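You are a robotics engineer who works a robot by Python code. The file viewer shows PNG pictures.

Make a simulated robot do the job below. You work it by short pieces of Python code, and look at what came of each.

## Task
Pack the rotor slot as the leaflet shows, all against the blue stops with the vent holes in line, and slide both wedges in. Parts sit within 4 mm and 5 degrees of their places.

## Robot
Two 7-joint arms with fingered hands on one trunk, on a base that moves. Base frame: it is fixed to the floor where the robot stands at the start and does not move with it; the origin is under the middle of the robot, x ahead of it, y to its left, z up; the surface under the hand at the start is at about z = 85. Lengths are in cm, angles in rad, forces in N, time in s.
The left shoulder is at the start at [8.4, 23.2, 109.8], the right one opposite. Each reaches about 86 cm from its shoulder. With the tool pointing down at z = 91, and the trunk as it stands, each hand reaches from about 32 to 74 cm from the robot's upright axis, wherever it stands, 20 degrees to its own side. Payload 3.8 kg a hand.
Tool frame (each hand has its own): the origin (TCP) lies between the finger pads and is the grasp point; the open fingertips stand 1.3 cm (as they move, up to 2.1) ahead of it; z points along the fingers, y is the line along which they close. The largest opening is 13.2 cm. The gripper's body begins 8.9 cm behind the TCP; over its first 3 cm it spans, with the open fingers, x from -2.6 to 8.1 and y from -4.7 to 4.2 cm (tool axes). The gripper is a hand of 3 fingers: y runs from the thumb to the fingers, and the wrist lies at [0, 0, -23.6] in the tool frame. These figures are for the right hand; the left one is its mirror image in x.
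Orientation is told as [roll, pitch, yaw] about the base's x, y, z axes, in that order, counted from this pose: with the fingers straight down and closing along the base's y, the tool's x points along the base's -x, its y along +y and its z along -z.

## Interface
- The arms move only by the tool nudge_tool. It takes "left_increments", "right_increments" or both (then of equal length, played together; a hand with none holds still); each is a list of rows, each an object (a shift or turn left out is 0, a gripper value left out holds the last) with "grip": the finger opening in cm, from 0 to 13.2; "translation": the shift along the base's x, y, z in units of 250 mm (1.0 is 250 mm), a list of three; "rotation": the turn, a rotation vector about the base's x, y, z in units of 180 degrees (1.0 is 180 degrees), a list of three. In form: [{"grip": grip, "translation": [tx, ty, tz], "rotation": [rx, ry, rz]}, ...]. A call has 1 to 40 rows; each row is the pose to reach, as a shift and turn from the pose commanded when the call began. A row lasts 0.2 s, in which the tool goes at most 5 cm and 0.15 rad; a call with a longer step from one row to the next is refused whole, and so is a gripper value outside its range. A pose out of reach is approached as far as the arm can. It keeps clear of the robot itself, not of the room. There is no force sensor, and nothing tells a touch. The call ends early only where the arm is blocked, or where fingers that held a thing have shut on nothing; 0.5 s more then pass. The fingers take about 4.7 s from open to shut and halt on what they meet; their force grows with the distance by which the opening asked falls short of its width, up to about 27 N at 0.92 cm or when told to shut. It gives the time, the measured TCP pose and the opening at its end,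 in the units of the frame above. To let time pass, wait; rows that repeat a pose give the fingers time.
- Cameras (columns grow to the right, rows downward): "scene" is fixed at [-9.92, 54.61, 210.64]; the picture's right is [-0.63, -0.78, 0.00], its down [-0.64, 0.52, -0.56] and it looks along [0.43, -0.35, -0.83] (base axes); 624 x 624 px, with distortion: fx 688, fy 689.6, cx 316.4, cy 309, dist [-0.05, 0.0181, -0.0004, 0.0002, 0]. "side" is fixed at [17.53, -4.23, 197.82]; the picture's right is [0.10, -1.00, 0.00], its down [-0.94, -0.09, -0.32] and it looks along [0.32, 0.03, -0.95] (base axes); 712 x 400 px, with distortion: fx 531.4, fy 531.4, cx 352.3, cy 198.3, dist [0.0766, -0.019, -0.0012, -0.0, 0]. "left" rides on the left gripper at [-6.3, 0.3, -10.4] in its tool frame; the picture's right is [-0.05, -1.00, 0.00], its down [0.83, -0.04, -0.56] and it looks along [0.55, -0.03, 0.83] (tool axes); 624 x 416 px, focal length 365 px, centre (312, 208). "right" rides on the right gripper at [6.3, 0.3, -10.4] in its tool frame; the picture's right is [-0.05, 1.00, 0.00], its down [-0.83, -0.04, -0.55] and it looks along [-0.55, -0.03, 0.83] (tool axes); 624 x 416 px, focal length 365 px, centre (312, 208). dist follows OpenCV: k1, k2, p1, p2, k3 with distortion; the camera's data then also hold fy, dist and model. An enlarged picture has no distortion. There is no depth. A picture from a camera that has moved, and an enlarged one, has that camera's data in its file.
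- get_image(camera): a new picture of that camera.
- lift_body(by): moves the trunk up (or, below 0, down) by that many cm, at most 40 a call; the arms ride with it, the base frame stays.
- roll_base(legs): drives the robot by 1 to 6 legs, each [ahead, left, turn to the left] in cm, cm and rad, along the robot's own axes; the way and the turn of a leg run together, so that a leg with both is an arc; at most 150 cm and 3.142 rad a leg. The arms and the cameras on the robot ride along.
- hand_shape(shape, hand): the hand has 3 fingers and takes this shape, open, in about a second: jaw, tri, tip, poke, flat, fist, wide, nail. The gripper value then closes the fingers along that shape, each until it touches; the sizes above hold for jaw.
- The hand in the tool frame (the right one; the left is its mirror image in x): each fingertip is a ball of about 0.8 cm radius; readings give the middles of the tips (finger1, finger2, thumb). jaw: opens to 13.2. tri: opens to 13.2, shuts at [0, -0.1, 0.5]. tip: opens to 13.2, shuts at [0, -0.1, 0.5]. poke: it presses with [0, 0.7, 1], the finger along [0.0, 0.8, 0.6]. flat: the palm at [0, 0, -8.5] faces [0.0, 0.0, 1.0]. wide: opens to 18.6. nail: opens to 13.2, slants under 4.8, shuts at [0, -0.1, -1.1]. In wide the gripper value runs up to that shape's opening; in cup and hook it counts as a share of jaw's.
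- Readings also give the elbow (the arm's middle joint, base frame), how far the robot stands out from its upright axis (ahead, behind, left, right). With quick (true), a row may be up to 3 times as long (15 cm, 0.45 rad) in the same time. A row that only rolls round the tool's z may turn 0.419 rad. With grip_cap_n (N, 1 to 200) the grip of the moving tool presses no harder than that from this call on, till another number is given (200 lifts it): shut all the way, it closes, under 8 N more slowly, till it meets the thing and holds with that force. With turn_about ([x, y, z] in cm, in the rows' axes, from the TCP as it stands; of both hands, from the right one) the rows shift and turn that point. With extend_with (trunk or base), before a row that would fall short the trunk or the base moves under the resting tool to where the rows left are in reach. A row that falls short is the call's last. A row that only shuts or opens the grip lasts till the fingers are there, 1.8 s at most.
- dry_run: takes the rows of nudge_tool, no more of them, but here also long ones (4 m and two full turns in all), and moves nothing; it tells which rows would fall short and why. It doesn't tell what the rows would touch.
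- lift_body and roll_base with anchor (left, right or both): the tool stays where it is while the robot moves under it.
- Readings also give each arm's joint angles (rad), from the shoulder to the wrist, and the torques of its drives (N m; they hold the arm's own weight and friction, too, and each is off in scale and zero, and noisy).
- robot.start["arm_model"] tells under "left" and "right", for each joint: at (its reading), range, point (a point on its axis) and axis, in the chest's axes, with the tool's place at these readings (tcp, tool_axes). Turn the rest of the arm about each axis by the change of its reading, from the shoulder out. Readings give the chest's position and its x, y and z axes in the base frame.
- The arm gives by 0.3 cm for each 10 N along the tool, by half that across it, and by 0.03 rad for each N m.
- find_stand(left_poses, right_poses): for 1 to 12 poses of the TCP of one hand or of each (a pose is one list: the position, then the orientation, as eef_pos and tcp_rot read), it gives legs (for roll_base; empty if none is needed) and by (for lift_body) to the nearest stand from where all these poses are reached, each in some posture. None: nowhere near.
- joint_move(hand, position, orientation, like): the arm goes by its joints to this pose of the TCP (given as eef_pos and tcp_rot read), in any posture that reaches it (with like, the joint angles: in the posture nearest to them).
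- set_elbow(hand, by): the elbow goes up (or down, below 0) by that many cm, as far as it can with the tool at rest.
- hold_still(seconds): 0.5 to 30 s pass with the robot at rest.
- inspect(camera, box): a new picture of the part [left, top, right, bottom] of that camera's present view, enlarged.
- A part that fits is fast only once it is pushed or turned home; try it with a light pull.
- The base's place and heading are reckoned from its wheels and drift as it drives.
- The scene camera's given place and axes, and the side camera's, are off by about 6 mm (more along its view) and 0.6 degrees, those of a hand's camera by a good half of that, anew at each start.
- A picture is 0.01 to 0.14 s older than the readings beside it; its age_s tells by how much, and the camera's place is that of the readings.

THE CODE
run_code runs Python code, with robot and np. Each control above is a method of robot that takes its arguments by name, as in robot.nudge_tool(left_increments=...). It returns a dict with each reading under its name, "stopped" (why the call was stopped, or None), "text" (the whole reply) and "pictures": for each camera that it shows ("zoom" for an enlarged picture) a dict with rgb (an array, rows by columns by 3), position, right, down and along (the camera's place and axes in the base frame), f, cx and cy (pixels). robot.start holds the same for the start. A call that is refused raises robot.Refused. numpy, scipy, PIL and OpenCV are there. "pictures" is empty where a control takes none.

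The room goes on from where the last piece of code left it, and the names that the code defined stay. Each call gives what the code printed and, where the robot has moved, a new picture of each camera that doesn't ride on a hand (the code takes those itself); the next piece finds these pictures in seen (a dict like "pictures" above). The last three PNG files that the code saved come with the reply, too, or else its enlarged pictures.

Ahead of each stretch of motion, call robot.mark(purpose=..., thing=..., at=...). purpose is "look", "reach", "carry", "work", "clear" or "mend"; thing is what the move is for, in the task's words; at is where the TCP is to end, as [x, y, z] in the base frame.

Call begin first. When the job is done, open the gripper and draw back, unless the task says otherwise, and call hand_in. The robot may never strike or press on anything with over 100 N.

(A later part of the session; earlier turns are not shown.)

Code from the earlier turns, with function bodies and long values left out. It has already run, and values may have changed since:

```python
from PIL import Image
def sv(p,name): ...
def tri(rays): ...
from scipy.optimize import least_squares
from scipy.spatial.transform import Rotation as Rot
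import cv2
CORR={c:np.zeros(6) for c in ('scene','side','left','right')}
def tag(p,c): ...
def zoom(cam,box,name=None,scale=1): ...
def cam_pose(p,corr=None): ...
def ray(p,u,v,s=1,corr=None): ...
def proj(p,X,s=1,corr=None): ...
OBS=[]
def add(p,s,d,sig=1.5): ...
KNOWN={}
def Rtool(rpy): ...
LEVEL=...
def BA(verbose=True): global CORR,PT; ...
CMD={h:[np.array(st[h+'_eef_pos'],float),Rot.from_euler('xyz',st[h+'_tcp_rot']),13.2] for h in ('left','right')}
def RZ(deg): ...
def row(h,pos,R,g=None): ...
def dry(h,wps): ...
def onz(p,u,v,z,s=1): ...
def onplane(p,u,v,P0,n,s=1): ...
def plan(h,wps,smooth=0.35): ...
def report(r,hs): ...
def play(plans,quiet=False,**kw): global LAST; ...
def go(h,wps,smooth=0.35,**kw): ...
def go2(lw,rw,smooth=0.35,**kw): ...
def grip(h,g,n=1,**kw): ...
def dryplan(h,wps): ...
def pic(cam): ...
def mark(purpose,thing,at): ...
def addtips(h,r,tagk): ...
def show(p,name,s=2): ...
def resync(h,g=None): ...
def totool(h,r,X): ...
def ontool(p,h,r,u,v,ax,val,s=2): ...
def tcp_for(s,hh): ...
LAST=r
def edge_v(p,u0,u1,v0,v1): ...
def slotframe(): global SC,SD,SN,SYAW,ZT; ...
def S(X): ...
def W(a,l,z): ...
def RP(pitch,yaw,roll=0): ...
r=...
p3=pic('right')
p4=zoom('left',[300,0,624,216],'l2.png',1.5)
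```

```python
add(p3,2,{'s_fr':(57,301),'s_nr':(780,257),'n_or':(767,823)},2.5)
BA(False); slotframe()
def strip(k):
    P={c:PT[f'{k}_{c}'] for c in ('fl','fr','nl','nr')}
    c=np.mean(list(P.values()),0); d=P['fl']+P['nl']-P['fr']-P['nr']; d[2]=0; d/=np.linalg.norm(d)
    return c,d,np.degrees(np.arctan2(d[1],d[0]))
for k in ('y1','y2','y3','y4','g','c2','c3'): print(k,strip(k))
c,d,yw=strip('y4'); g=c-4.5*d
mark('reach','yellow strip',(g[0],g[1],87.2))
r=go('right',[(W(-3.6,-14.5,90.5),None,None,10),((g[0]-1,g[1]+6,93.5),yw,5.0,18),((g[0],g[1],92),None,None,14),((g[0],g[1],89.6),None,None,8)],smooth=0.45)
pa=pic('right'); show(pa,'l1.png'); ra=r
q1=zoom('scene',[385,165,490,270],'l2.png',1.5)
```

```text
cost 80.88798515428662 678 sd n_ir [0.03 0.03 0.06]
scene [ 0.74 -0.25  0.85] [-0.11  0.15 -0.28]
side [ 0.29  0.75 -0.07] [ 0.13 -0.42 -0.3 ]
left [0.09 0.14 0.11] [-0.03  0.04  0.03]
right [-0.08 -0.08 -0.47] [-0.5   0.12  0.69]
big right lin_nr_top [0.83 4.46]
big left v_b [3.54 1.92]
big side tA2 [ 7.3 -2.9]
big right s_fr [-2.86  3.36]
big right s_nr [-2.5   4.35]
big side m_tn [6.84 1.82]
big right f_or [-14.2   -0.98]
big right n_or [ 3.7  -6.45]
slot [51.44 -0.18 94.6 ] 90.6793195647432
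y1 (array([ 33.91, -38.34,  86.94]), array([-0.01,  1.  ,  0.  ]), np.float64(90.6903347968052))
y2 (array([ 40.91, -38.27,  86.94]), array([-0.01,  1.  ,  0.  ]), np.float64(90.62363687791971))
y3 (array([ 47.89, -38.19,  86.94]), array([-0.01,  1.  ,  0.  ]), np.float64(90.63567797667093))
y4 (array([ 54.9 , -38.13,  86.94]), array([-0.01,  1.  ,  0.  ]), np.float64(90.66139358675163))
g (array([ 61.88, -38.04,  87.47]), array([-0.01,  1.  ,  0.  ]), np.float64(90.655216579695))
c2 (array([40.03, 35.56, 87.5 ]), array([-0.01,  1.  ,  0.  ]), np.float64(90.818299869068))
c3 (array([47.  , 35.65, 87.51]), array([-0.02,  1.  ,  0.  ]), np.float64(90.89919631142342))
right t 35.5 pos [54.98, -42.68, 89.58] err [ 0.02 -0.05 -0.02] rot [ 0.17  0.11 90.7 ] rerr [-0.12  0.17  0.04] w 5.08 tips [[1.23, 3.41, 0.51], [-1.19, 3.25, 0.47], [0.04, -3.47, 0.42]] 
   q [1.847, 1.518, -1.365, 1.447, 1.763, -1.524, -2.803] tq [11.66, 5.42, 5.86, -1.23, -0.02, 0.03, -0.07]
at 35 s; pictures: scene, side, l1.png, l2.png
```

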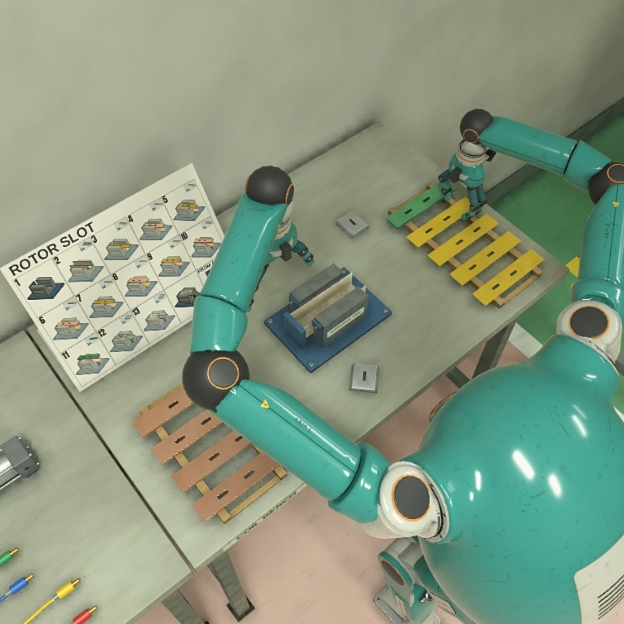

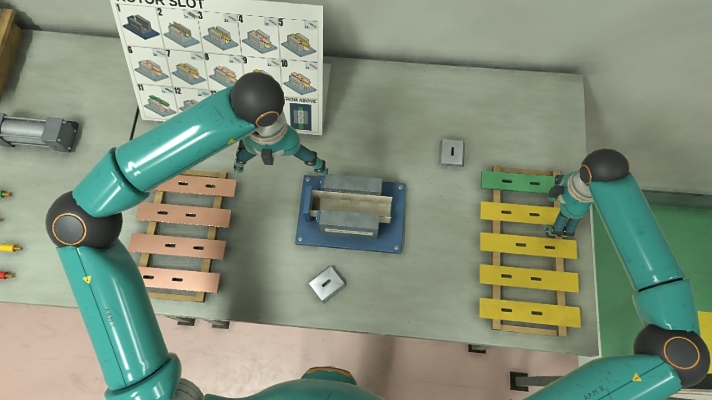

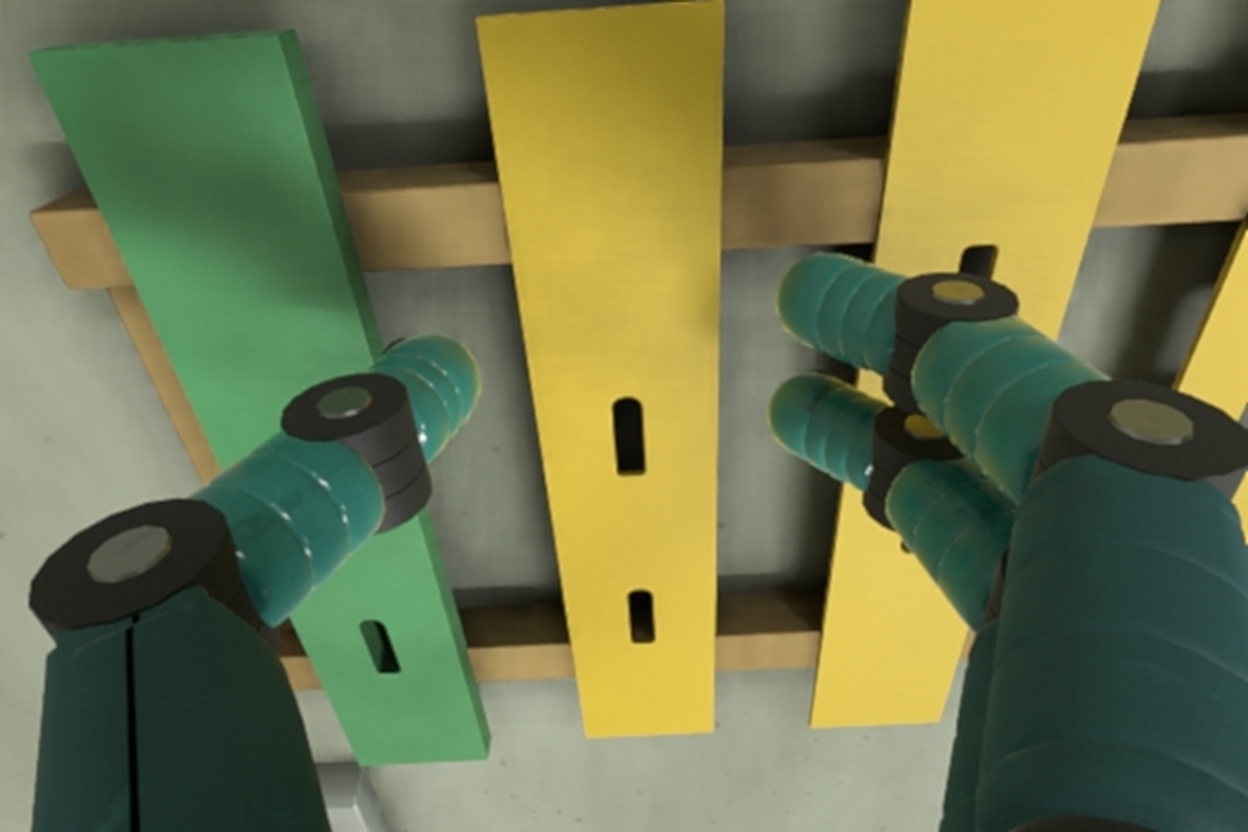

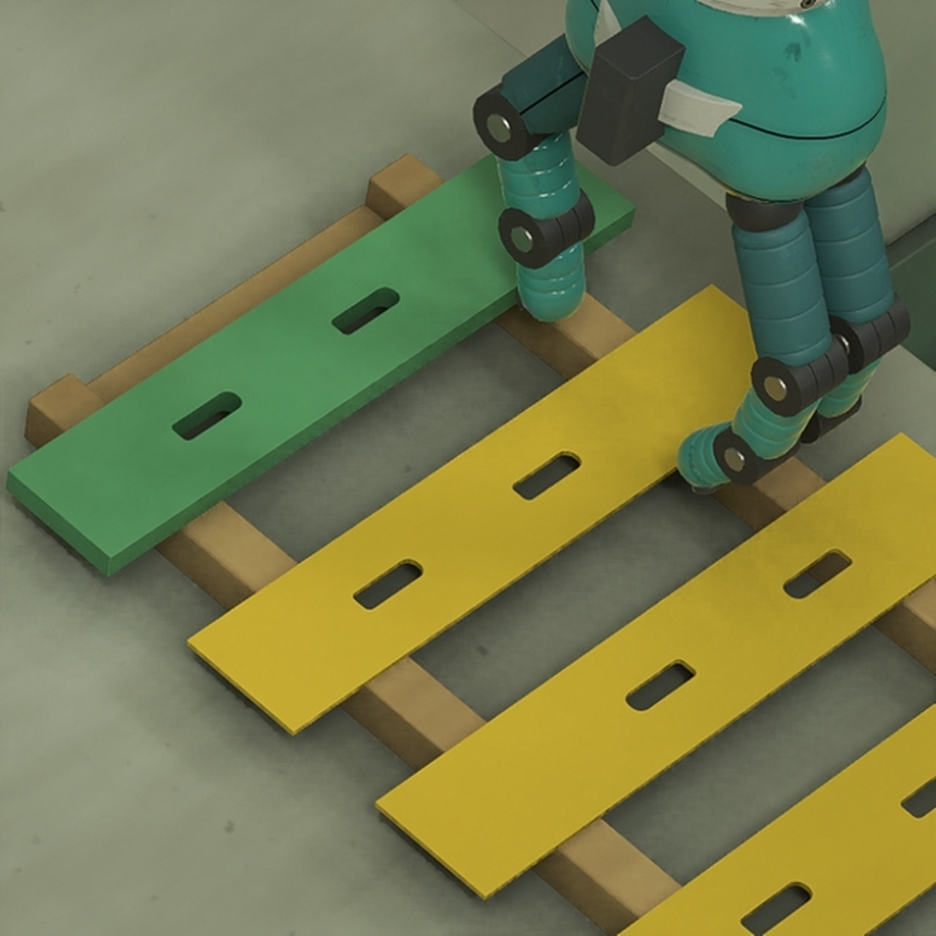

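```python
OBS[:]=[o for o in OBS if not (o[2]=='f_or' and o[3][0]==311)]
addtips('right',ra,'tC')
add(pa,2,{'g_fr':(29,52),'g_nr':(278,34),'g_fl':(359,765),'g_nl':(486,758),'y4_fr':(476,18),'y4_fl':(585,738),'y4_nl':(714,732),'y3_fl':(811,728),'y3_nl':(940,722)},2)
add(pa,2,{'tC0':(823,300),'tC1':(810,416),'tC2':(436,379)},3)
add(q1,1.5,{'g_fl':(7,472),'g_nl':(109,557),'g_nr':(635,207),'y4_fl':(187,640),'y4_nl':(293,730),'y4_fr':(713,284),'y3_fl':(375,802),'y3_nl':(485,894)},2)
add(q1,1.5,{'tC2':(552,290),'tC1':(709,458)},3)
def BA(verbose=False):
    global CORR,PT
    keys=sorted({o[2] for o in OBS}); idx={k:i for i,k in enumerate(keys)}
    lev=LEVEL+[[k for k in keys if k[0]=='y' and k[1].isdigit()],[k for k in keys if k[0]=='c' and k[1].isdigit()],[k for k in keys if k.startswith('g_')]]
    X0=[]
    for k in keys:
        if k in KNOWN: X0.append(KNOWN[k][0]); continue
        if k in PT: X0.append(PT[k]); continue
        rs=[ray(o[0],*o[3],o[1]) for o in OBS if o[2]==k]
        X0.append(tri(rs)[0] if len(rs)>1 else rs[0][0]+rs[0][1]*(87-rs[0][0][2])/rs[0][1][2])
    cams=list(CORR); groups={}
    for o in OBS: groups.setdefault((id(o[0]),o[1]),[]).append(o)
    poses=[]
    def pid(p):
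        if p['cam'] in('scene','side'): return -1
        k=tuple(np.round(p['position'],2))
        if k not in poses: poses.append(k)
        return poses.index(k)
    G=[(g[0][0],g[0][1],np.array([idx[o[2]] for o in g]),np.array([o[3] for o in g]),np.array([o[4] for o in g]),pid(g[0][0]),np.array([o[2] in KNOWN for o in g])) for g in groups.values()]
    n0=24+6*len(poses)
    def res(x,show=False):
        corr={c:x[6*i:6*i+6] for i,c in enumerate(cams)}; D=x[24:n0].reshape(-1,6); X=x[n0:].reshape(-1,3); r=[]
        for p,s,ii,uv,sg,j,kn in G:
            e=proj(p,X[ii],s,corr if j<0 else {p['cam']:corr[p['cam']]+D[j]})-uv
            if j>=0 and kn.any(): e[kn]=proj(p,X[ii[kn]],s,corr)-uv[kn]
            r.append((e/sg[:,None]).ravel())
            if show:
                for a,b,c_ in zip(ii,e,sg):
                    if np.linalg.norm(b)>2*c_: print('big',p['cam'],keys[a],b)
        for c in cams:
            k=1 if c in('scene','side') else 0.55
            r.append(corr[c]/(k*np.array([.4,.4,.8,.007,.007,.007])))
        r.append((D/np.array([.04,.04,.04,.0015,.0015,.0015])).ravel())
        for k,(v,sg) in KNOWN.items():
            if k in idx: r.append((X[idx[k]]-v)/sg)
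        for l in lev:
            z=X[[idx[k] for k in l],2]; r.append((z-z.mean())/0.02)
        return np.concatenate(r)
    x0=np.concatenate([CORR[c] for c in cams]+[np.zeros(n0-24),np.ravel(X0)])
    s=least_squares(res,x0,loss='soft_l1',x_scale='jac',max_nfev=30)
    CORR={c:s.x[6*i:6*i+6] for i,c in enumerate(cams)}; PT={k:s.x[n0:].reshape(-1,3)[i] for k,i in idx.items()}
    print('cost',s.cost,len(s.fun)); res(s.x,True)
    for c in cams: print(c,CORR[c][:3],np.degrees(CORR[c][3:]))
    if verbose: print(s.x[24:n0].reshape(-1,6)*[1,1,1,57,57,57])
BA(True); slotframe()
for k in ('y4','g'): print(k,strip(k))
print('rail',onz(pa,366,271,86.65,2),onz(pa,722,250,86.65,2),onz(pa,724,168,86.65,2), tri([ray(pa,31,214,2),ray(q1,408,153,1.5)]))
def vert(p,u,v,P,s):  # height of the point seen at u,v straight below P
    o,d=ray(p,u,v,s); t=((P-o)[:2]@d[:2])/(d[:2]@d[:2]); return (o+t*d)[2]
print('green th',vert(q1,109,557,PT['g_nl'],1.5)-vert(q1,108,576,PT['g_nl'],1.5),'yellow',vert(q1,293,730,PT['y4_nl'],1.5)-vert(q1,293,736,PT['y4_nl'],1.5))
print(PT['lin_bl'],PT['w_nl'],PT['fl_fl'],PT['led_l'],PT['c3_fl'])
```

```text
cost 73.43917982990816 777
big right lin_nr_top [0.54 4.25]
big side tA2 [ 7.68 -3.05]
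big right tC2 [-6.57  3.04]
scene [ 0.7  -0.35  0.79] [-0.15  0.15 -0.24]
side [ 0.21  0.58 -0.08] [ 0.06 -0.39 -0.27]
left [0.07 0.09 0.1 ] [-0.01  0.02  0.07]
right [-0.07 -0.02 -0.43] [-0.37  0.08  0.68]
[[ 0.    0.    0.   -0.    0.    0.01]
 [ 0.01  0.02 -0.01 -0.03  0.04  0.05]
 [ 0.01 -0.01 -0.01  0.01 -0.    0.01]
 [ 0.    0.01 -0.01 -0.01  0.02  0.  ]
 [-0.06  0.08  0.03 -0.02 -0.05 -0.01]
 [-0.   -0.05  0.01  0.03 -0.01 -0.  ]
 [ 0.02 -0.05  0.02  0.03  0.02 -0.01]
 [-0.    0.01 -0.03 -0.05 -0.01  0.02]]
slot [51.48 -0.16 94.58] 90.63159766795452
y4 (array([ 54.94, -38.14,  86.87]), array([-0.01,  1.  ,  0.  ]), np.float64(90.60835057463012))
g (array([ 61.93, -38.05,  87.4 ]), array([-0.01,  1.  ,  0.  ]), np.float64(90.52509305982815))
rail [ 59.91 -43.83  86.65] [ 52.95 -43.89  86.65] [ 52.95 -45.45  86.65] (array([ 65.95, -45.26,  86.6 ]), [0.04843616365381423, 0.04843616365381713])
green th 0.7568651396428692 yellow 0.23803459007329764
[62.37 -8.56 85.26] [ 65.38 -19.18  86.46] [53.69  5.82 88.41] [53.74  5.79 93.2 ] [48.87 45.76 87.46]
at 35 s; pictures: none, as the robot has not moved
```

```python
c,d,yw=strip('y4'); g=c-3.35*d
mark('reach','yellow strip',(g[0],g[1],87.2))
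r=go('right',[((g[0]-0.03,g[1],88.6),90.6,4.9,5),((g[0]-0.03,g[1],87.17),None,None,3)],smooth=0.35)
pa=pic('right'); show(pa,'l1.png',1.5)
if abs(r['right_eef_pos'][2]-87.2)<0.13:
    r=grip('right',2.8,2)
    pb=pic('right'); show(pb,'l2.png',2); rb=r
q1=zoom('scene',[385,165,490,270],'l3.png',1.5)
```

```text
right t 37.0 pos [55.07, -41.62, 87.16] err [ 0.13 -0.13 -0.01] rot [ 0.17  0.06 90.7 ] rerr [-0.06  0.17  0.1 ] w 4.92 tips [[1.16, 3.3, 0.49], [-1.19, 3.25, 0.47], [0.04, -3.32, 0.32]] 
   q [1.805, 1.499, -1.37, 1.475, 1.747, -1.471, -2.766] tq [12.37, 5.13, 6.07, -1.31, -0.05, -0.17, -0.07]
right t 38.4 pos [55.1, -41.62, 87.18] err [ 0.16 -0.13  0.01] rot [ 0.06  0.06 90.7 ] rerr [-0.06  0.06  0.1 ] w 3.59 tips [[1.21, 2.6, 0.54], [-1.2, 2.56, 0.53], [-0.01, -2.49, 0.32]] 
   q [1.805, 1.497, -1.368, 1.475, 1.747, -1.473, -2.766] tq [12.15, 5.92, 6.05, -1.13, 0.0, -0.09, -0.01]
at 38 s; pictures: scene, side, l1.png, l2.png, l3.png
```

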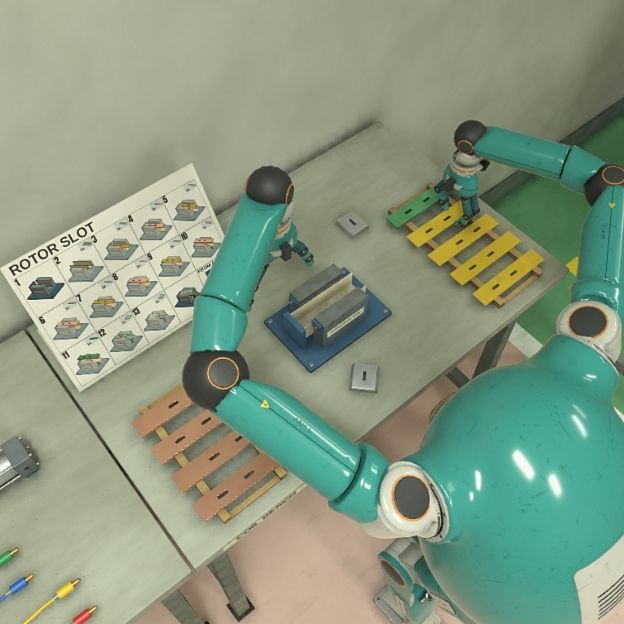

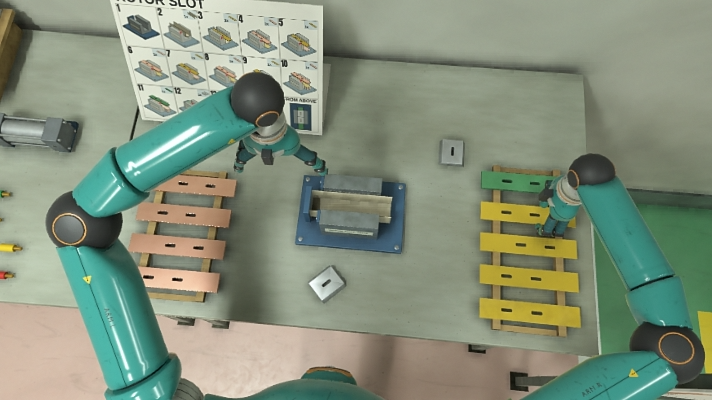

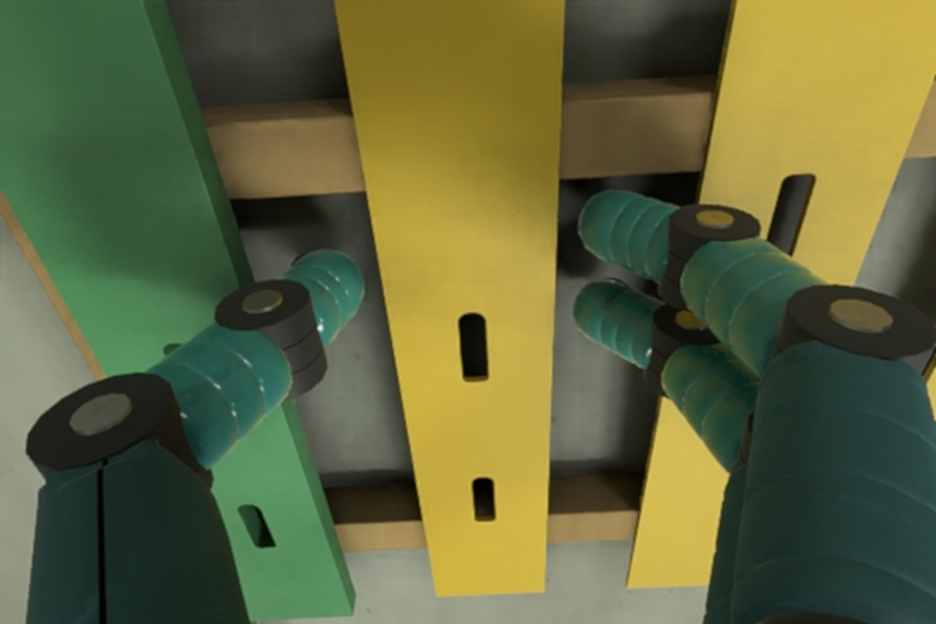

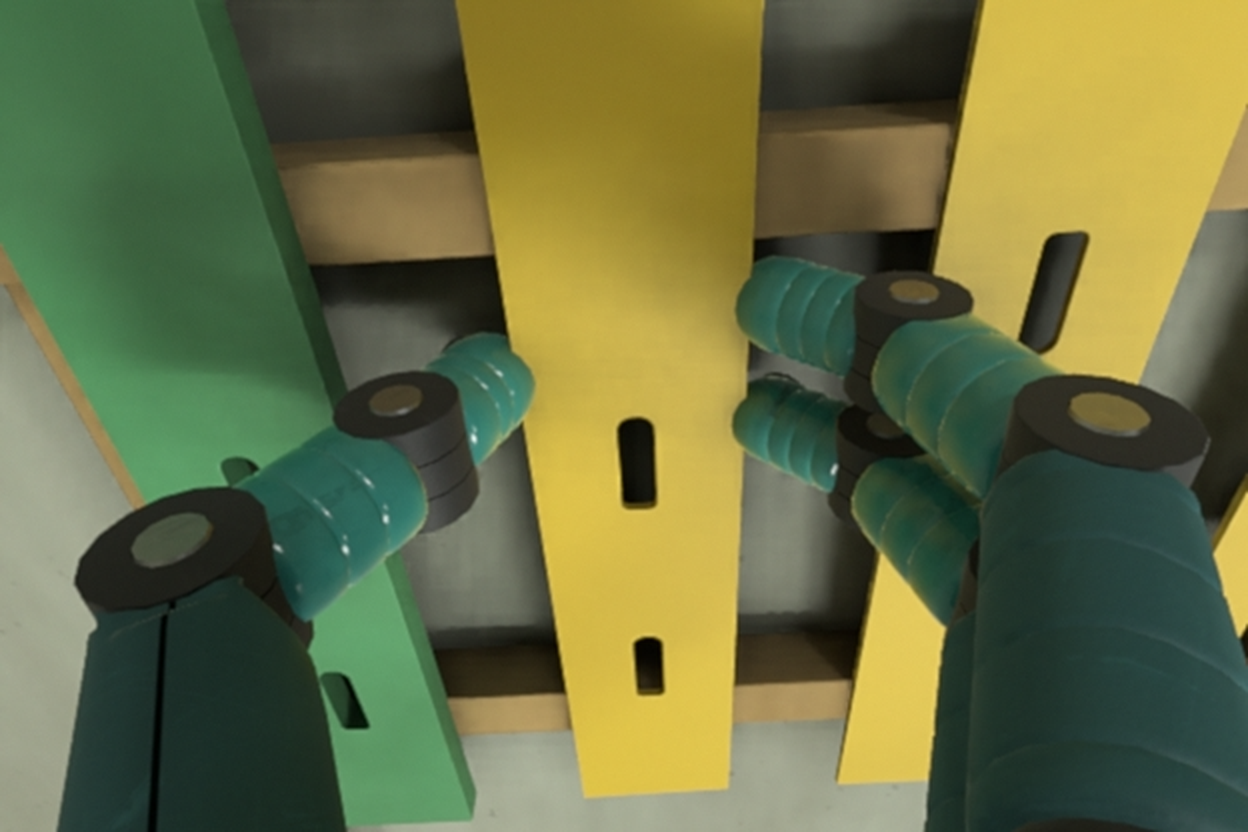

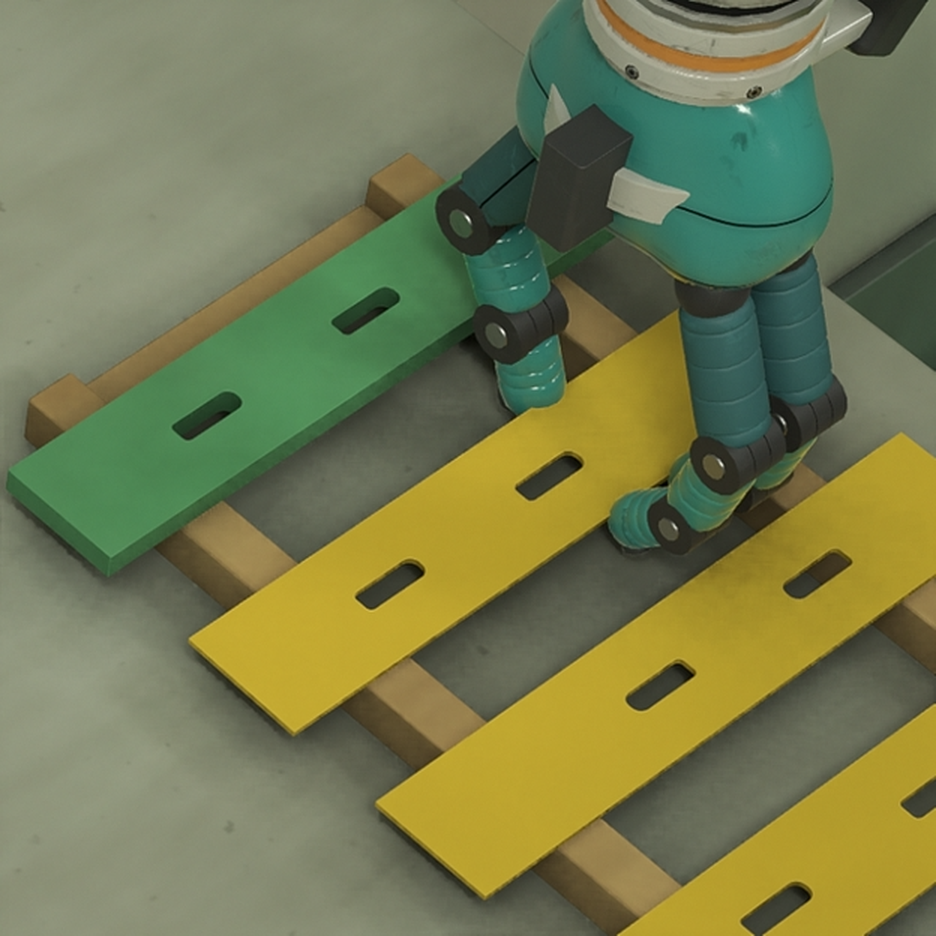

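```python
mark('carry','yellow strip',W(0.1,-10.8,89.2))
r=go('right',[(CMD['right'][0]+[0,0,1.6],None,None,3.5)])
pc=pic('right'); show(pc,'l1.png',2); rc=r
```

```text
right t 39.9 pos [54.92, -41.56, 88.85] err [-0.02 -0.07  0.08] rot [ 0.06  0.11 90.7 ] rerr [-0.12  0.06  0.1 ] w 3.61 tips [[1.21, 2.6, 0.54], [-1.2, 2.56, 0.53], [-0.01, -2.49, 0.32]] 
   q [1.827, 1.504, -1.353, 1.47, 1.752, -1.513, -2.768] tq [12.46, 5.88, 6.13, -0.91, 0.07, -0.17, -0.06]
at 40 s; pictures: scene, side, l1.png
```

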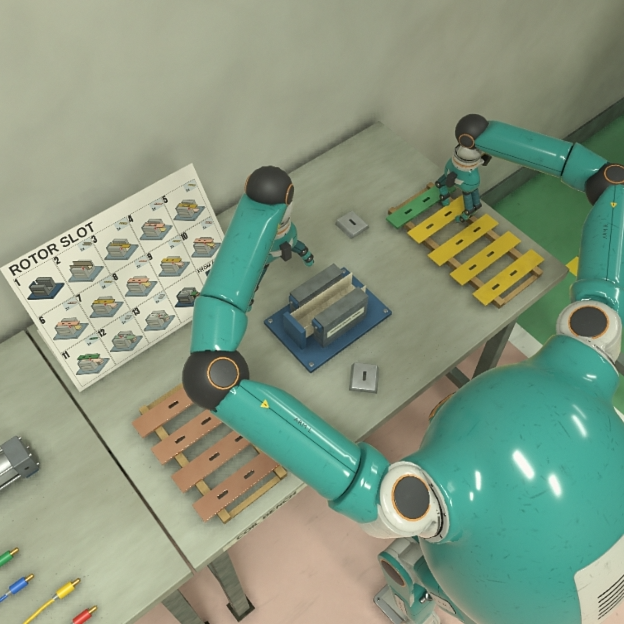

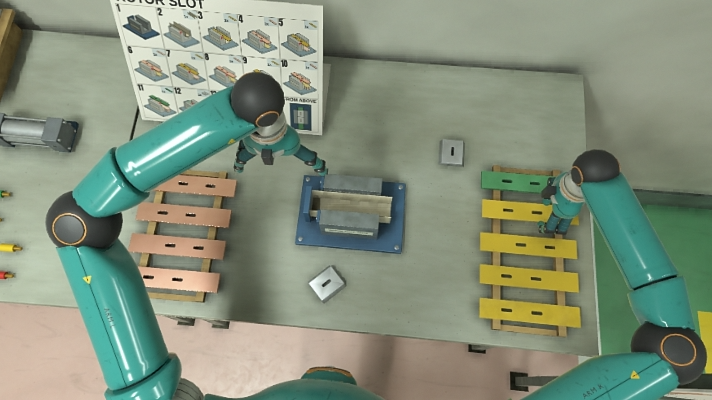

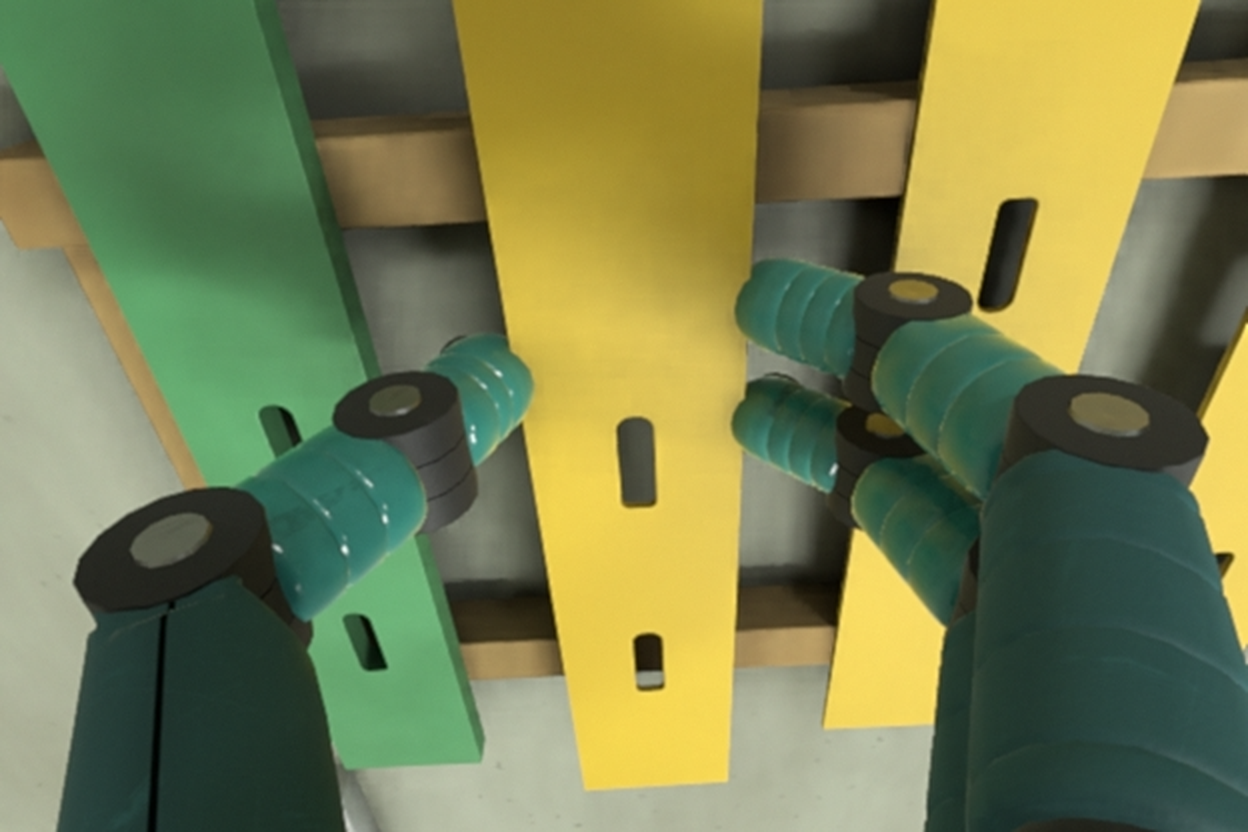

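```python
from scipy.ndimage import map_coordinates, gaussian_filter
def outline():
    P=[];N=[]
    for l in np.linspace(-9.7,9.7,40):
        for s_ in (-1,1): P.append((2*s_,l,0)); N.append((s_,0,0))
    for a_ in np.linspace(-1.7,1.7,10):
        for s_ in (-1,1): P.append((a_,10*s_,0)); N.append((0,s_,0))
    for lc in (4.5,-1.5):
        for dl in (-0.6,-0.2,0.2,0.6):
            for s_ in (-1,1): P.append((0.35*s_,lc+dl,0)); N.append((-s_,0,0))
        for da in (-0.08,0,0.08):
            for s_ in (-1,1): P.append((da,lc+1.1*s_,0)); N.append((0,-s_,0))
    return np.array(P,float),np.array(N,float)
OUT=outline()
def fitmodel(pics,c0,R0,model=OUT,draw=None,ranges=(7,4,2.5,2),sig=(1,1,.15,.1,.02,.1)):
    P,N=model; x=np.zeros(6)
    ims=[gaussian_filter(np.asarray(p['rgb']).astype(float),(0.6,0.6,0)) for p in pics]
    def pose(x): return c0+R0.apply(x[:3]),R0*Rot.from_rotvec(x[3:])
    for rg in ranges:
        c_,R_=pose(x); D=[]
        for p,im in zip(pics,ims):
            X=c_+R_.apply(P); uv=proj(p,X); T=np.cross(N,[0,0,1.]); t=proj(p,X+0.1*R_.apply(T))-uv; t/=np.linalg.norm(t,axis=1)[:,None]; n=np.c_[-t[:,1],t[:,0]]
            ss=np.arange(-rg-.25,rg+.26,0.25); Q=uv[:,None]+ss[None,:,None]*n[:,None]
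            ok=(Q[...,0].min(1)>1)&(Q[...,1].min(1)>1)&(Q[...,0].max(1)<im.shape[1]-2)&(Q[...,1].max(1)<im.shape[0]-2)
            V=np.stack([map_coordinates(im[...,k],[Q[...,1],Q[...,0]],order=3,mode='nearest') for k in range(3)],-1)
            teal=((V[...,1]>V[...,0]*1.35)&(V[...,2]>V[...,1]*0.78)&(V[...,2]<V[...,1]*1.15)).sum(1)>3
            gm=np.linalg.norm(np.diff(V,axis=1),axis=2); i=gm.argmax(1); ok&=~teal&(gm.max(1)>2.0)&(i>0)&(i<gm.shape[1]-1)
            off=ss[i]+0.125; D.append((p,np.where(ok)[0],(uv+off[:,None]*n)[ok],n[ok]))
        def res(x):
            c_,R_=pose(x)
            return np.concatenate([((proj(p,c_+R_.apply(P[ii]))-q)*n).sum(1)/0.4 for p,ii,q,n in D if len(ii)]+[x/np.array(sig)])
        s=least_squares(res,x,loss='cauchy' if rg<5 else 'soft_l1'); x=s.x
    c_,R_=pose(x)
    if draw:
        for (p,ii,q,n),nm in zip(D,draw):
            if not nm: continue
            im=cv2.resize(np.ascontiguousarray(p['rgb']),None,fx=1.5,fy=1.5,interpolation=cv2.INTER_CUBIC)
            for u,v in proj(p,c_+R_.apply(P),1.5): cv2.circle(im,(int(round(u)),int(round(v))),1,(255,0,0),-1)
            Image.fromarray(im).save(nm)
    print('fit n',[len(d_[1]) for d_ in D],'inliers',int((np.abs(s.fun)<2).sum()))
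    return c_,R_
def hp(h,r=None):
    r=r or LAST; return np.array(r[h+'_eef_pos'],float),Rot.from_euler('xyz',r[h+'_tcp_rot'])
def inhand(h,c_,R_,r=None):
    p,R=hp(h,r); return R.inv().apply(c_-p),R.inv()*R_
def fromhand(h,ih,r=None):
    p,R=hp(h,r); return p+R.apply(ih[0]),R*ih[1]
def desc(c_,R_,L=10):
    print('nose',S(c_+R_.apply([0,L,0])),'mid',S(c_),'tail',S(c_+R_.apply([0,-L,0])),'pitch,roll,yaw',np.degrees((RZ(SYAW-90).inv()*R_).as_rotvec()))
def handfor(ih,a,l,z,pitch=0,roll=0,yaw=0):
    R_=RZ(SYAW-90)*Rot.from_rotvec(np.radians([pitch,roll,yaw])); R=R_*ih[1].inv(); return W(a,l,z)-R.apply(ih[0]),R
cb,Rb=fitmodel([pb],c,RZ(0.6)); desc(cb,Rb)
cc,Rc=fitmodel([pc],*fromhand('right',inhand('right',cb,Rb,rb)),draw=['l1.png']); desc(cc,Rc)
IH=inhand('right',cc,Rc); print(IH[0]); h_=handfor(IH,0,-7.45,93.6,-0.4); print(S(h_[0]),h_[1].as_euler('xyz',degrees=True))
```

```text
fit n [109] inliers 112
nose [  3.06 -28.22  86.83] mid [  3.03 -38.22  86.87] tail [  3.   -48.22  86.9 ] pitch,roll,yaw [-0.2  -1.07 -0.16]
fit n [109] inliers 114
nose [  3.07 -28.04  88.36] mid [  3.06 -38.04  88.53] tail [  3.05 -48.04  88.71] pitch,roll,yaw [-1.01 -1.53 -0.07]
[ 3.4  -0.08 -0.31]
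[ -0.06 -10.85  93.88] [ 1.58 -0.5  90.75]
at 40 s; pictures: l1.png
```

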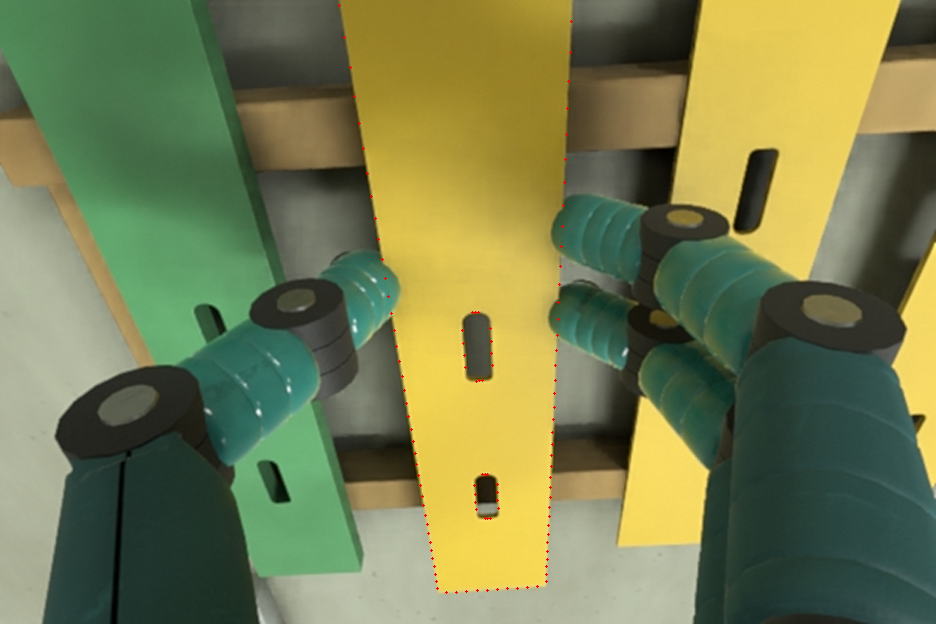

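```python
def handfor(ih,a,l,z,pitch=0,yaw=0):
    R_=RZ(SYAW-90)*Rot.from_rotvec(np.radians([pitch,0,yaw])); R=R_*ih[1].inv()
    zt=R.apply([0,0,1.]); fix=Rot.from_rotvec(-SD*np.arctan2(zt@SN,zt[2])); R=fix*R
    return W(a,l,z)-R.apply(ih[0]),R
hq,hR=handfor(IH,0.02,-7.55,93.6,-0.4); print(hR.as_euler('xyz',degrees=True))
p0=CMD['right'][0]
r=go('right',[(p0+[0,0.5,2],None,None,7),(W(0.3,-24,96.3),hR,None,12),(hq+[0,-1.0,2.2],None,None,10),(hq,None,None,4)],smooth=0.6)
def look(h,ih,extra=True,draw=('l1.png','l2.png')):
    ps=[pic(h),zoom('side',[310,165,450,243])]
    if extra and h=='right' and CMD['left'][0][1]<20: ps.append(zoom('left',[300,0,624,216]))
    c_,R_=fitmodel(ps[:1],*fromhand(h,ih),draw=draw[:1]); desc(c_,R_)
    c2,R2=fitmodel(ps[1:],c_,R_,draw=list(draw[1:])+['l3.png'],sig=(1,1,.03,.002,.005,.1)); desc(c2,R2)
    return ps,(c_,R_),(c2,R2)
ps,f1,f2=look('right',IH)
```

```text
[-0.   -0.5  90.77]
right t 44.6 pos [51.58, -11.26, 93.87] err [ 0.03 -0.15 -0.01] rot [ 0.06 -0.46 90.76] rerr [-0.04  0.06 -0.01] w 3.61 tips [[1.21, 2.6, 0.54], [-1.2, 2.56, 0.53], [-0.01, -2.49, 0.32]] 
   q [2.101, 1.018, -1.335, 1.698, 1.796, -1.599, -2.0] tq [15.06, 4.14, 6.25, -1.04, -0.04, -0.04, -0.07]
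fit n [106] inliers 109
nose [ 0.06  2.32 93.62] mid [ 0.03 -7.68 93.65] tail [  0.   -17.68  93.68] pitch,roll,yaw [-0.15 -1.38 -0.17]
fit n [103, 79] inliers 149
nose [-0.09  2.45 93.69] mid [-0.11 -7.55 93.76] tail [ -0.13 -17.55  93.82] pitch,roll,yaw [-0.36 -1.44 -0.12]
at 45 s; pictures: scene, side, l1.png, l2.png, l3.png
```

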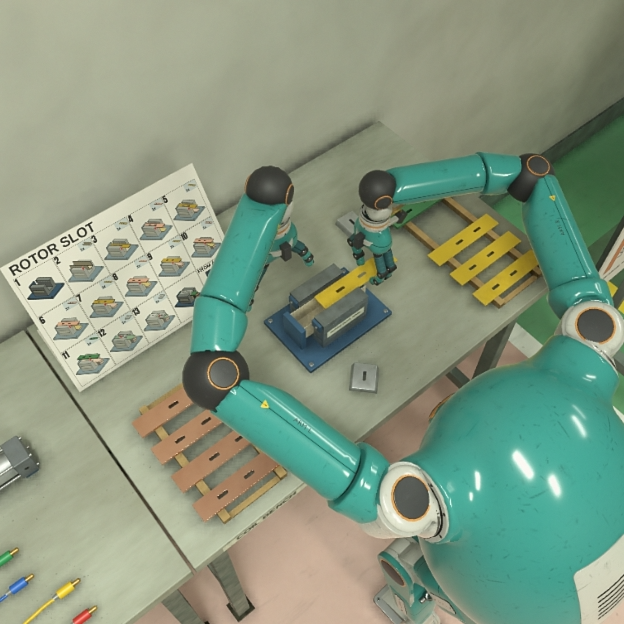

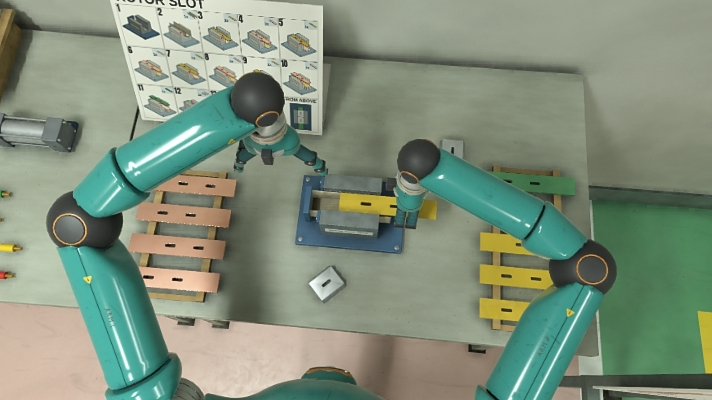

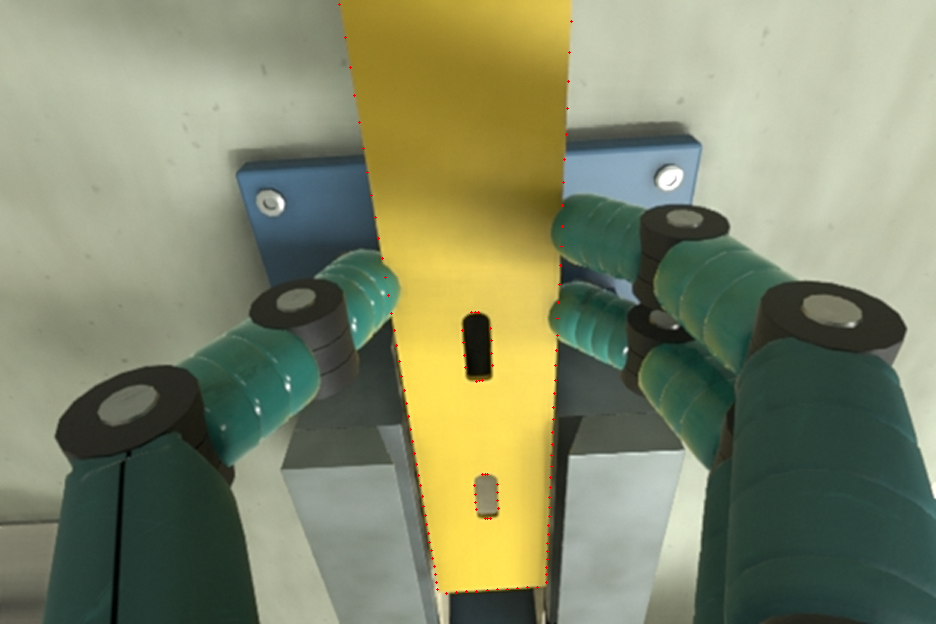

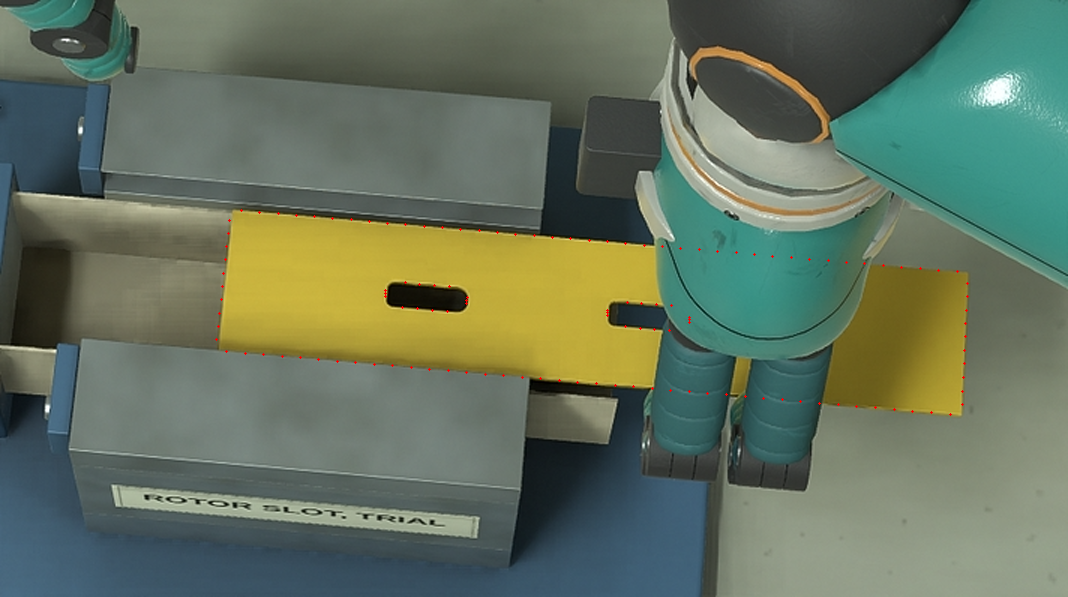

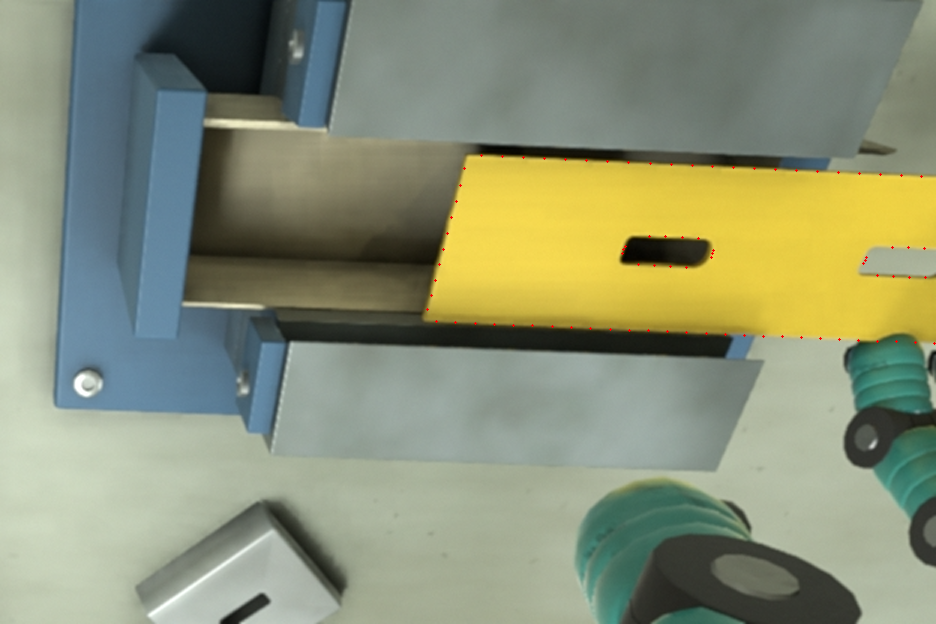

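```python
def blockmodel():
    P=[];N=[]
    for l in np.linspace(-5.8,5.8,24):
        for s_ in (-1,1): P+= [(2.4*s_,l,0),(5.5*s_,l,0)]; N+=[(-s_,0,0),(s_,0,0)]
    for a_ in np.linspace(2.6,5.3,10):
        for s_ in (-1,1):
            for e in (-1,1): P.append((a_*s_,6*e,0)); N.append((0,e,0))
    return np.array(P,float),np.array(N,float)
BLK=blockmodel()
def rel(p,c_,R_,draw=None):
    cb_,Rb_=fitmodel([p],SC.copy(),RZ(SYAW-90),BLK,draw=[draw] if draw else None,sig=(.3,.3,.1,.003,.003,.01),ranges=(6,4,2.5,2))
    Rd=RZ(SYAW-90)*Rb_.inv(); print('block seen at',S(cb_),np.degrees(Rd.as_rotvec()))
    return SC+Rd.apply(c_-cb_),Rd*R_
desc(*rel(ps[0],*f1,'l1.png'))
r=go('right',[(CMD['right'][0]+[0.13,0.05,-0.5],None,None,2),(CMD['right'][0]+[0.13,0.1,-2],None,None,2.5),(CMD['right'][0]+[0.13,0.15,-4.8],None,None,4)],smooth=0.35)
ps,f1,f2=look('right',IH); desc(*rel(ps[0],*f1))
```

```text
fit n [88] inliers 80
block seen at [ 0.11 -0.05 94.56] [0.05 0.07 0.13]
nose [-0.05  2.36 93.65] mid [-0.06 -7.64 93.67] tail [ -0.07 -17.64  93.68] pitch,roll,yaw [-0.1  -1.31 -0.04]
right t 46.9 pos [51.85, -11.21, 89.02] err [ 0.17 -0.25 -0.06] rot [ 0.17 -0.46 90.87] rerr [-0.04  0.17  0.1 ] w 3.61 tips [[1.21, 2.6, 0.54], [-1.2, 2.56, 0.53], [0.01, -2.44, 0.36]] 
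   q [2.025, 0.997, -1.379, 1.719, 1.726, -1.513, -1.99] tq [15.47, 4.05, 6.15, -1.26, -0.14, 0.08, -0.01]
fit n [109] inliers 92
nose [ 0.09  2.49 88.86] mid [ 0.1  -7.51 88.78] tail [  0.11 -17.51  88.7 ] pitch,roll,yaw [ 0.47 -0.86  0.06]
fit n [80, 55] inliers 112
nose [ 0.09  2.57 89.02] mid [ 0.08 -7.43 88.91] tail [  0.08 -17.43  88.81] pitch,roll,yaw [ 0.6  -1.07 -0.03]
fit n [0] inliers 6
block seen at [ 0.    0.   94.58] [0. 0. 0.]
nose [ 0.09  2.49 88.86] mid [ 0.1  -7.51 88.78] tail [  0.11 -17.51  88.7 ] pitch,roll,yaw [ 0.47 -0.86  0.06]
at 47 s; pictures: scene, side, l1.png, l2.png, l3.png
```

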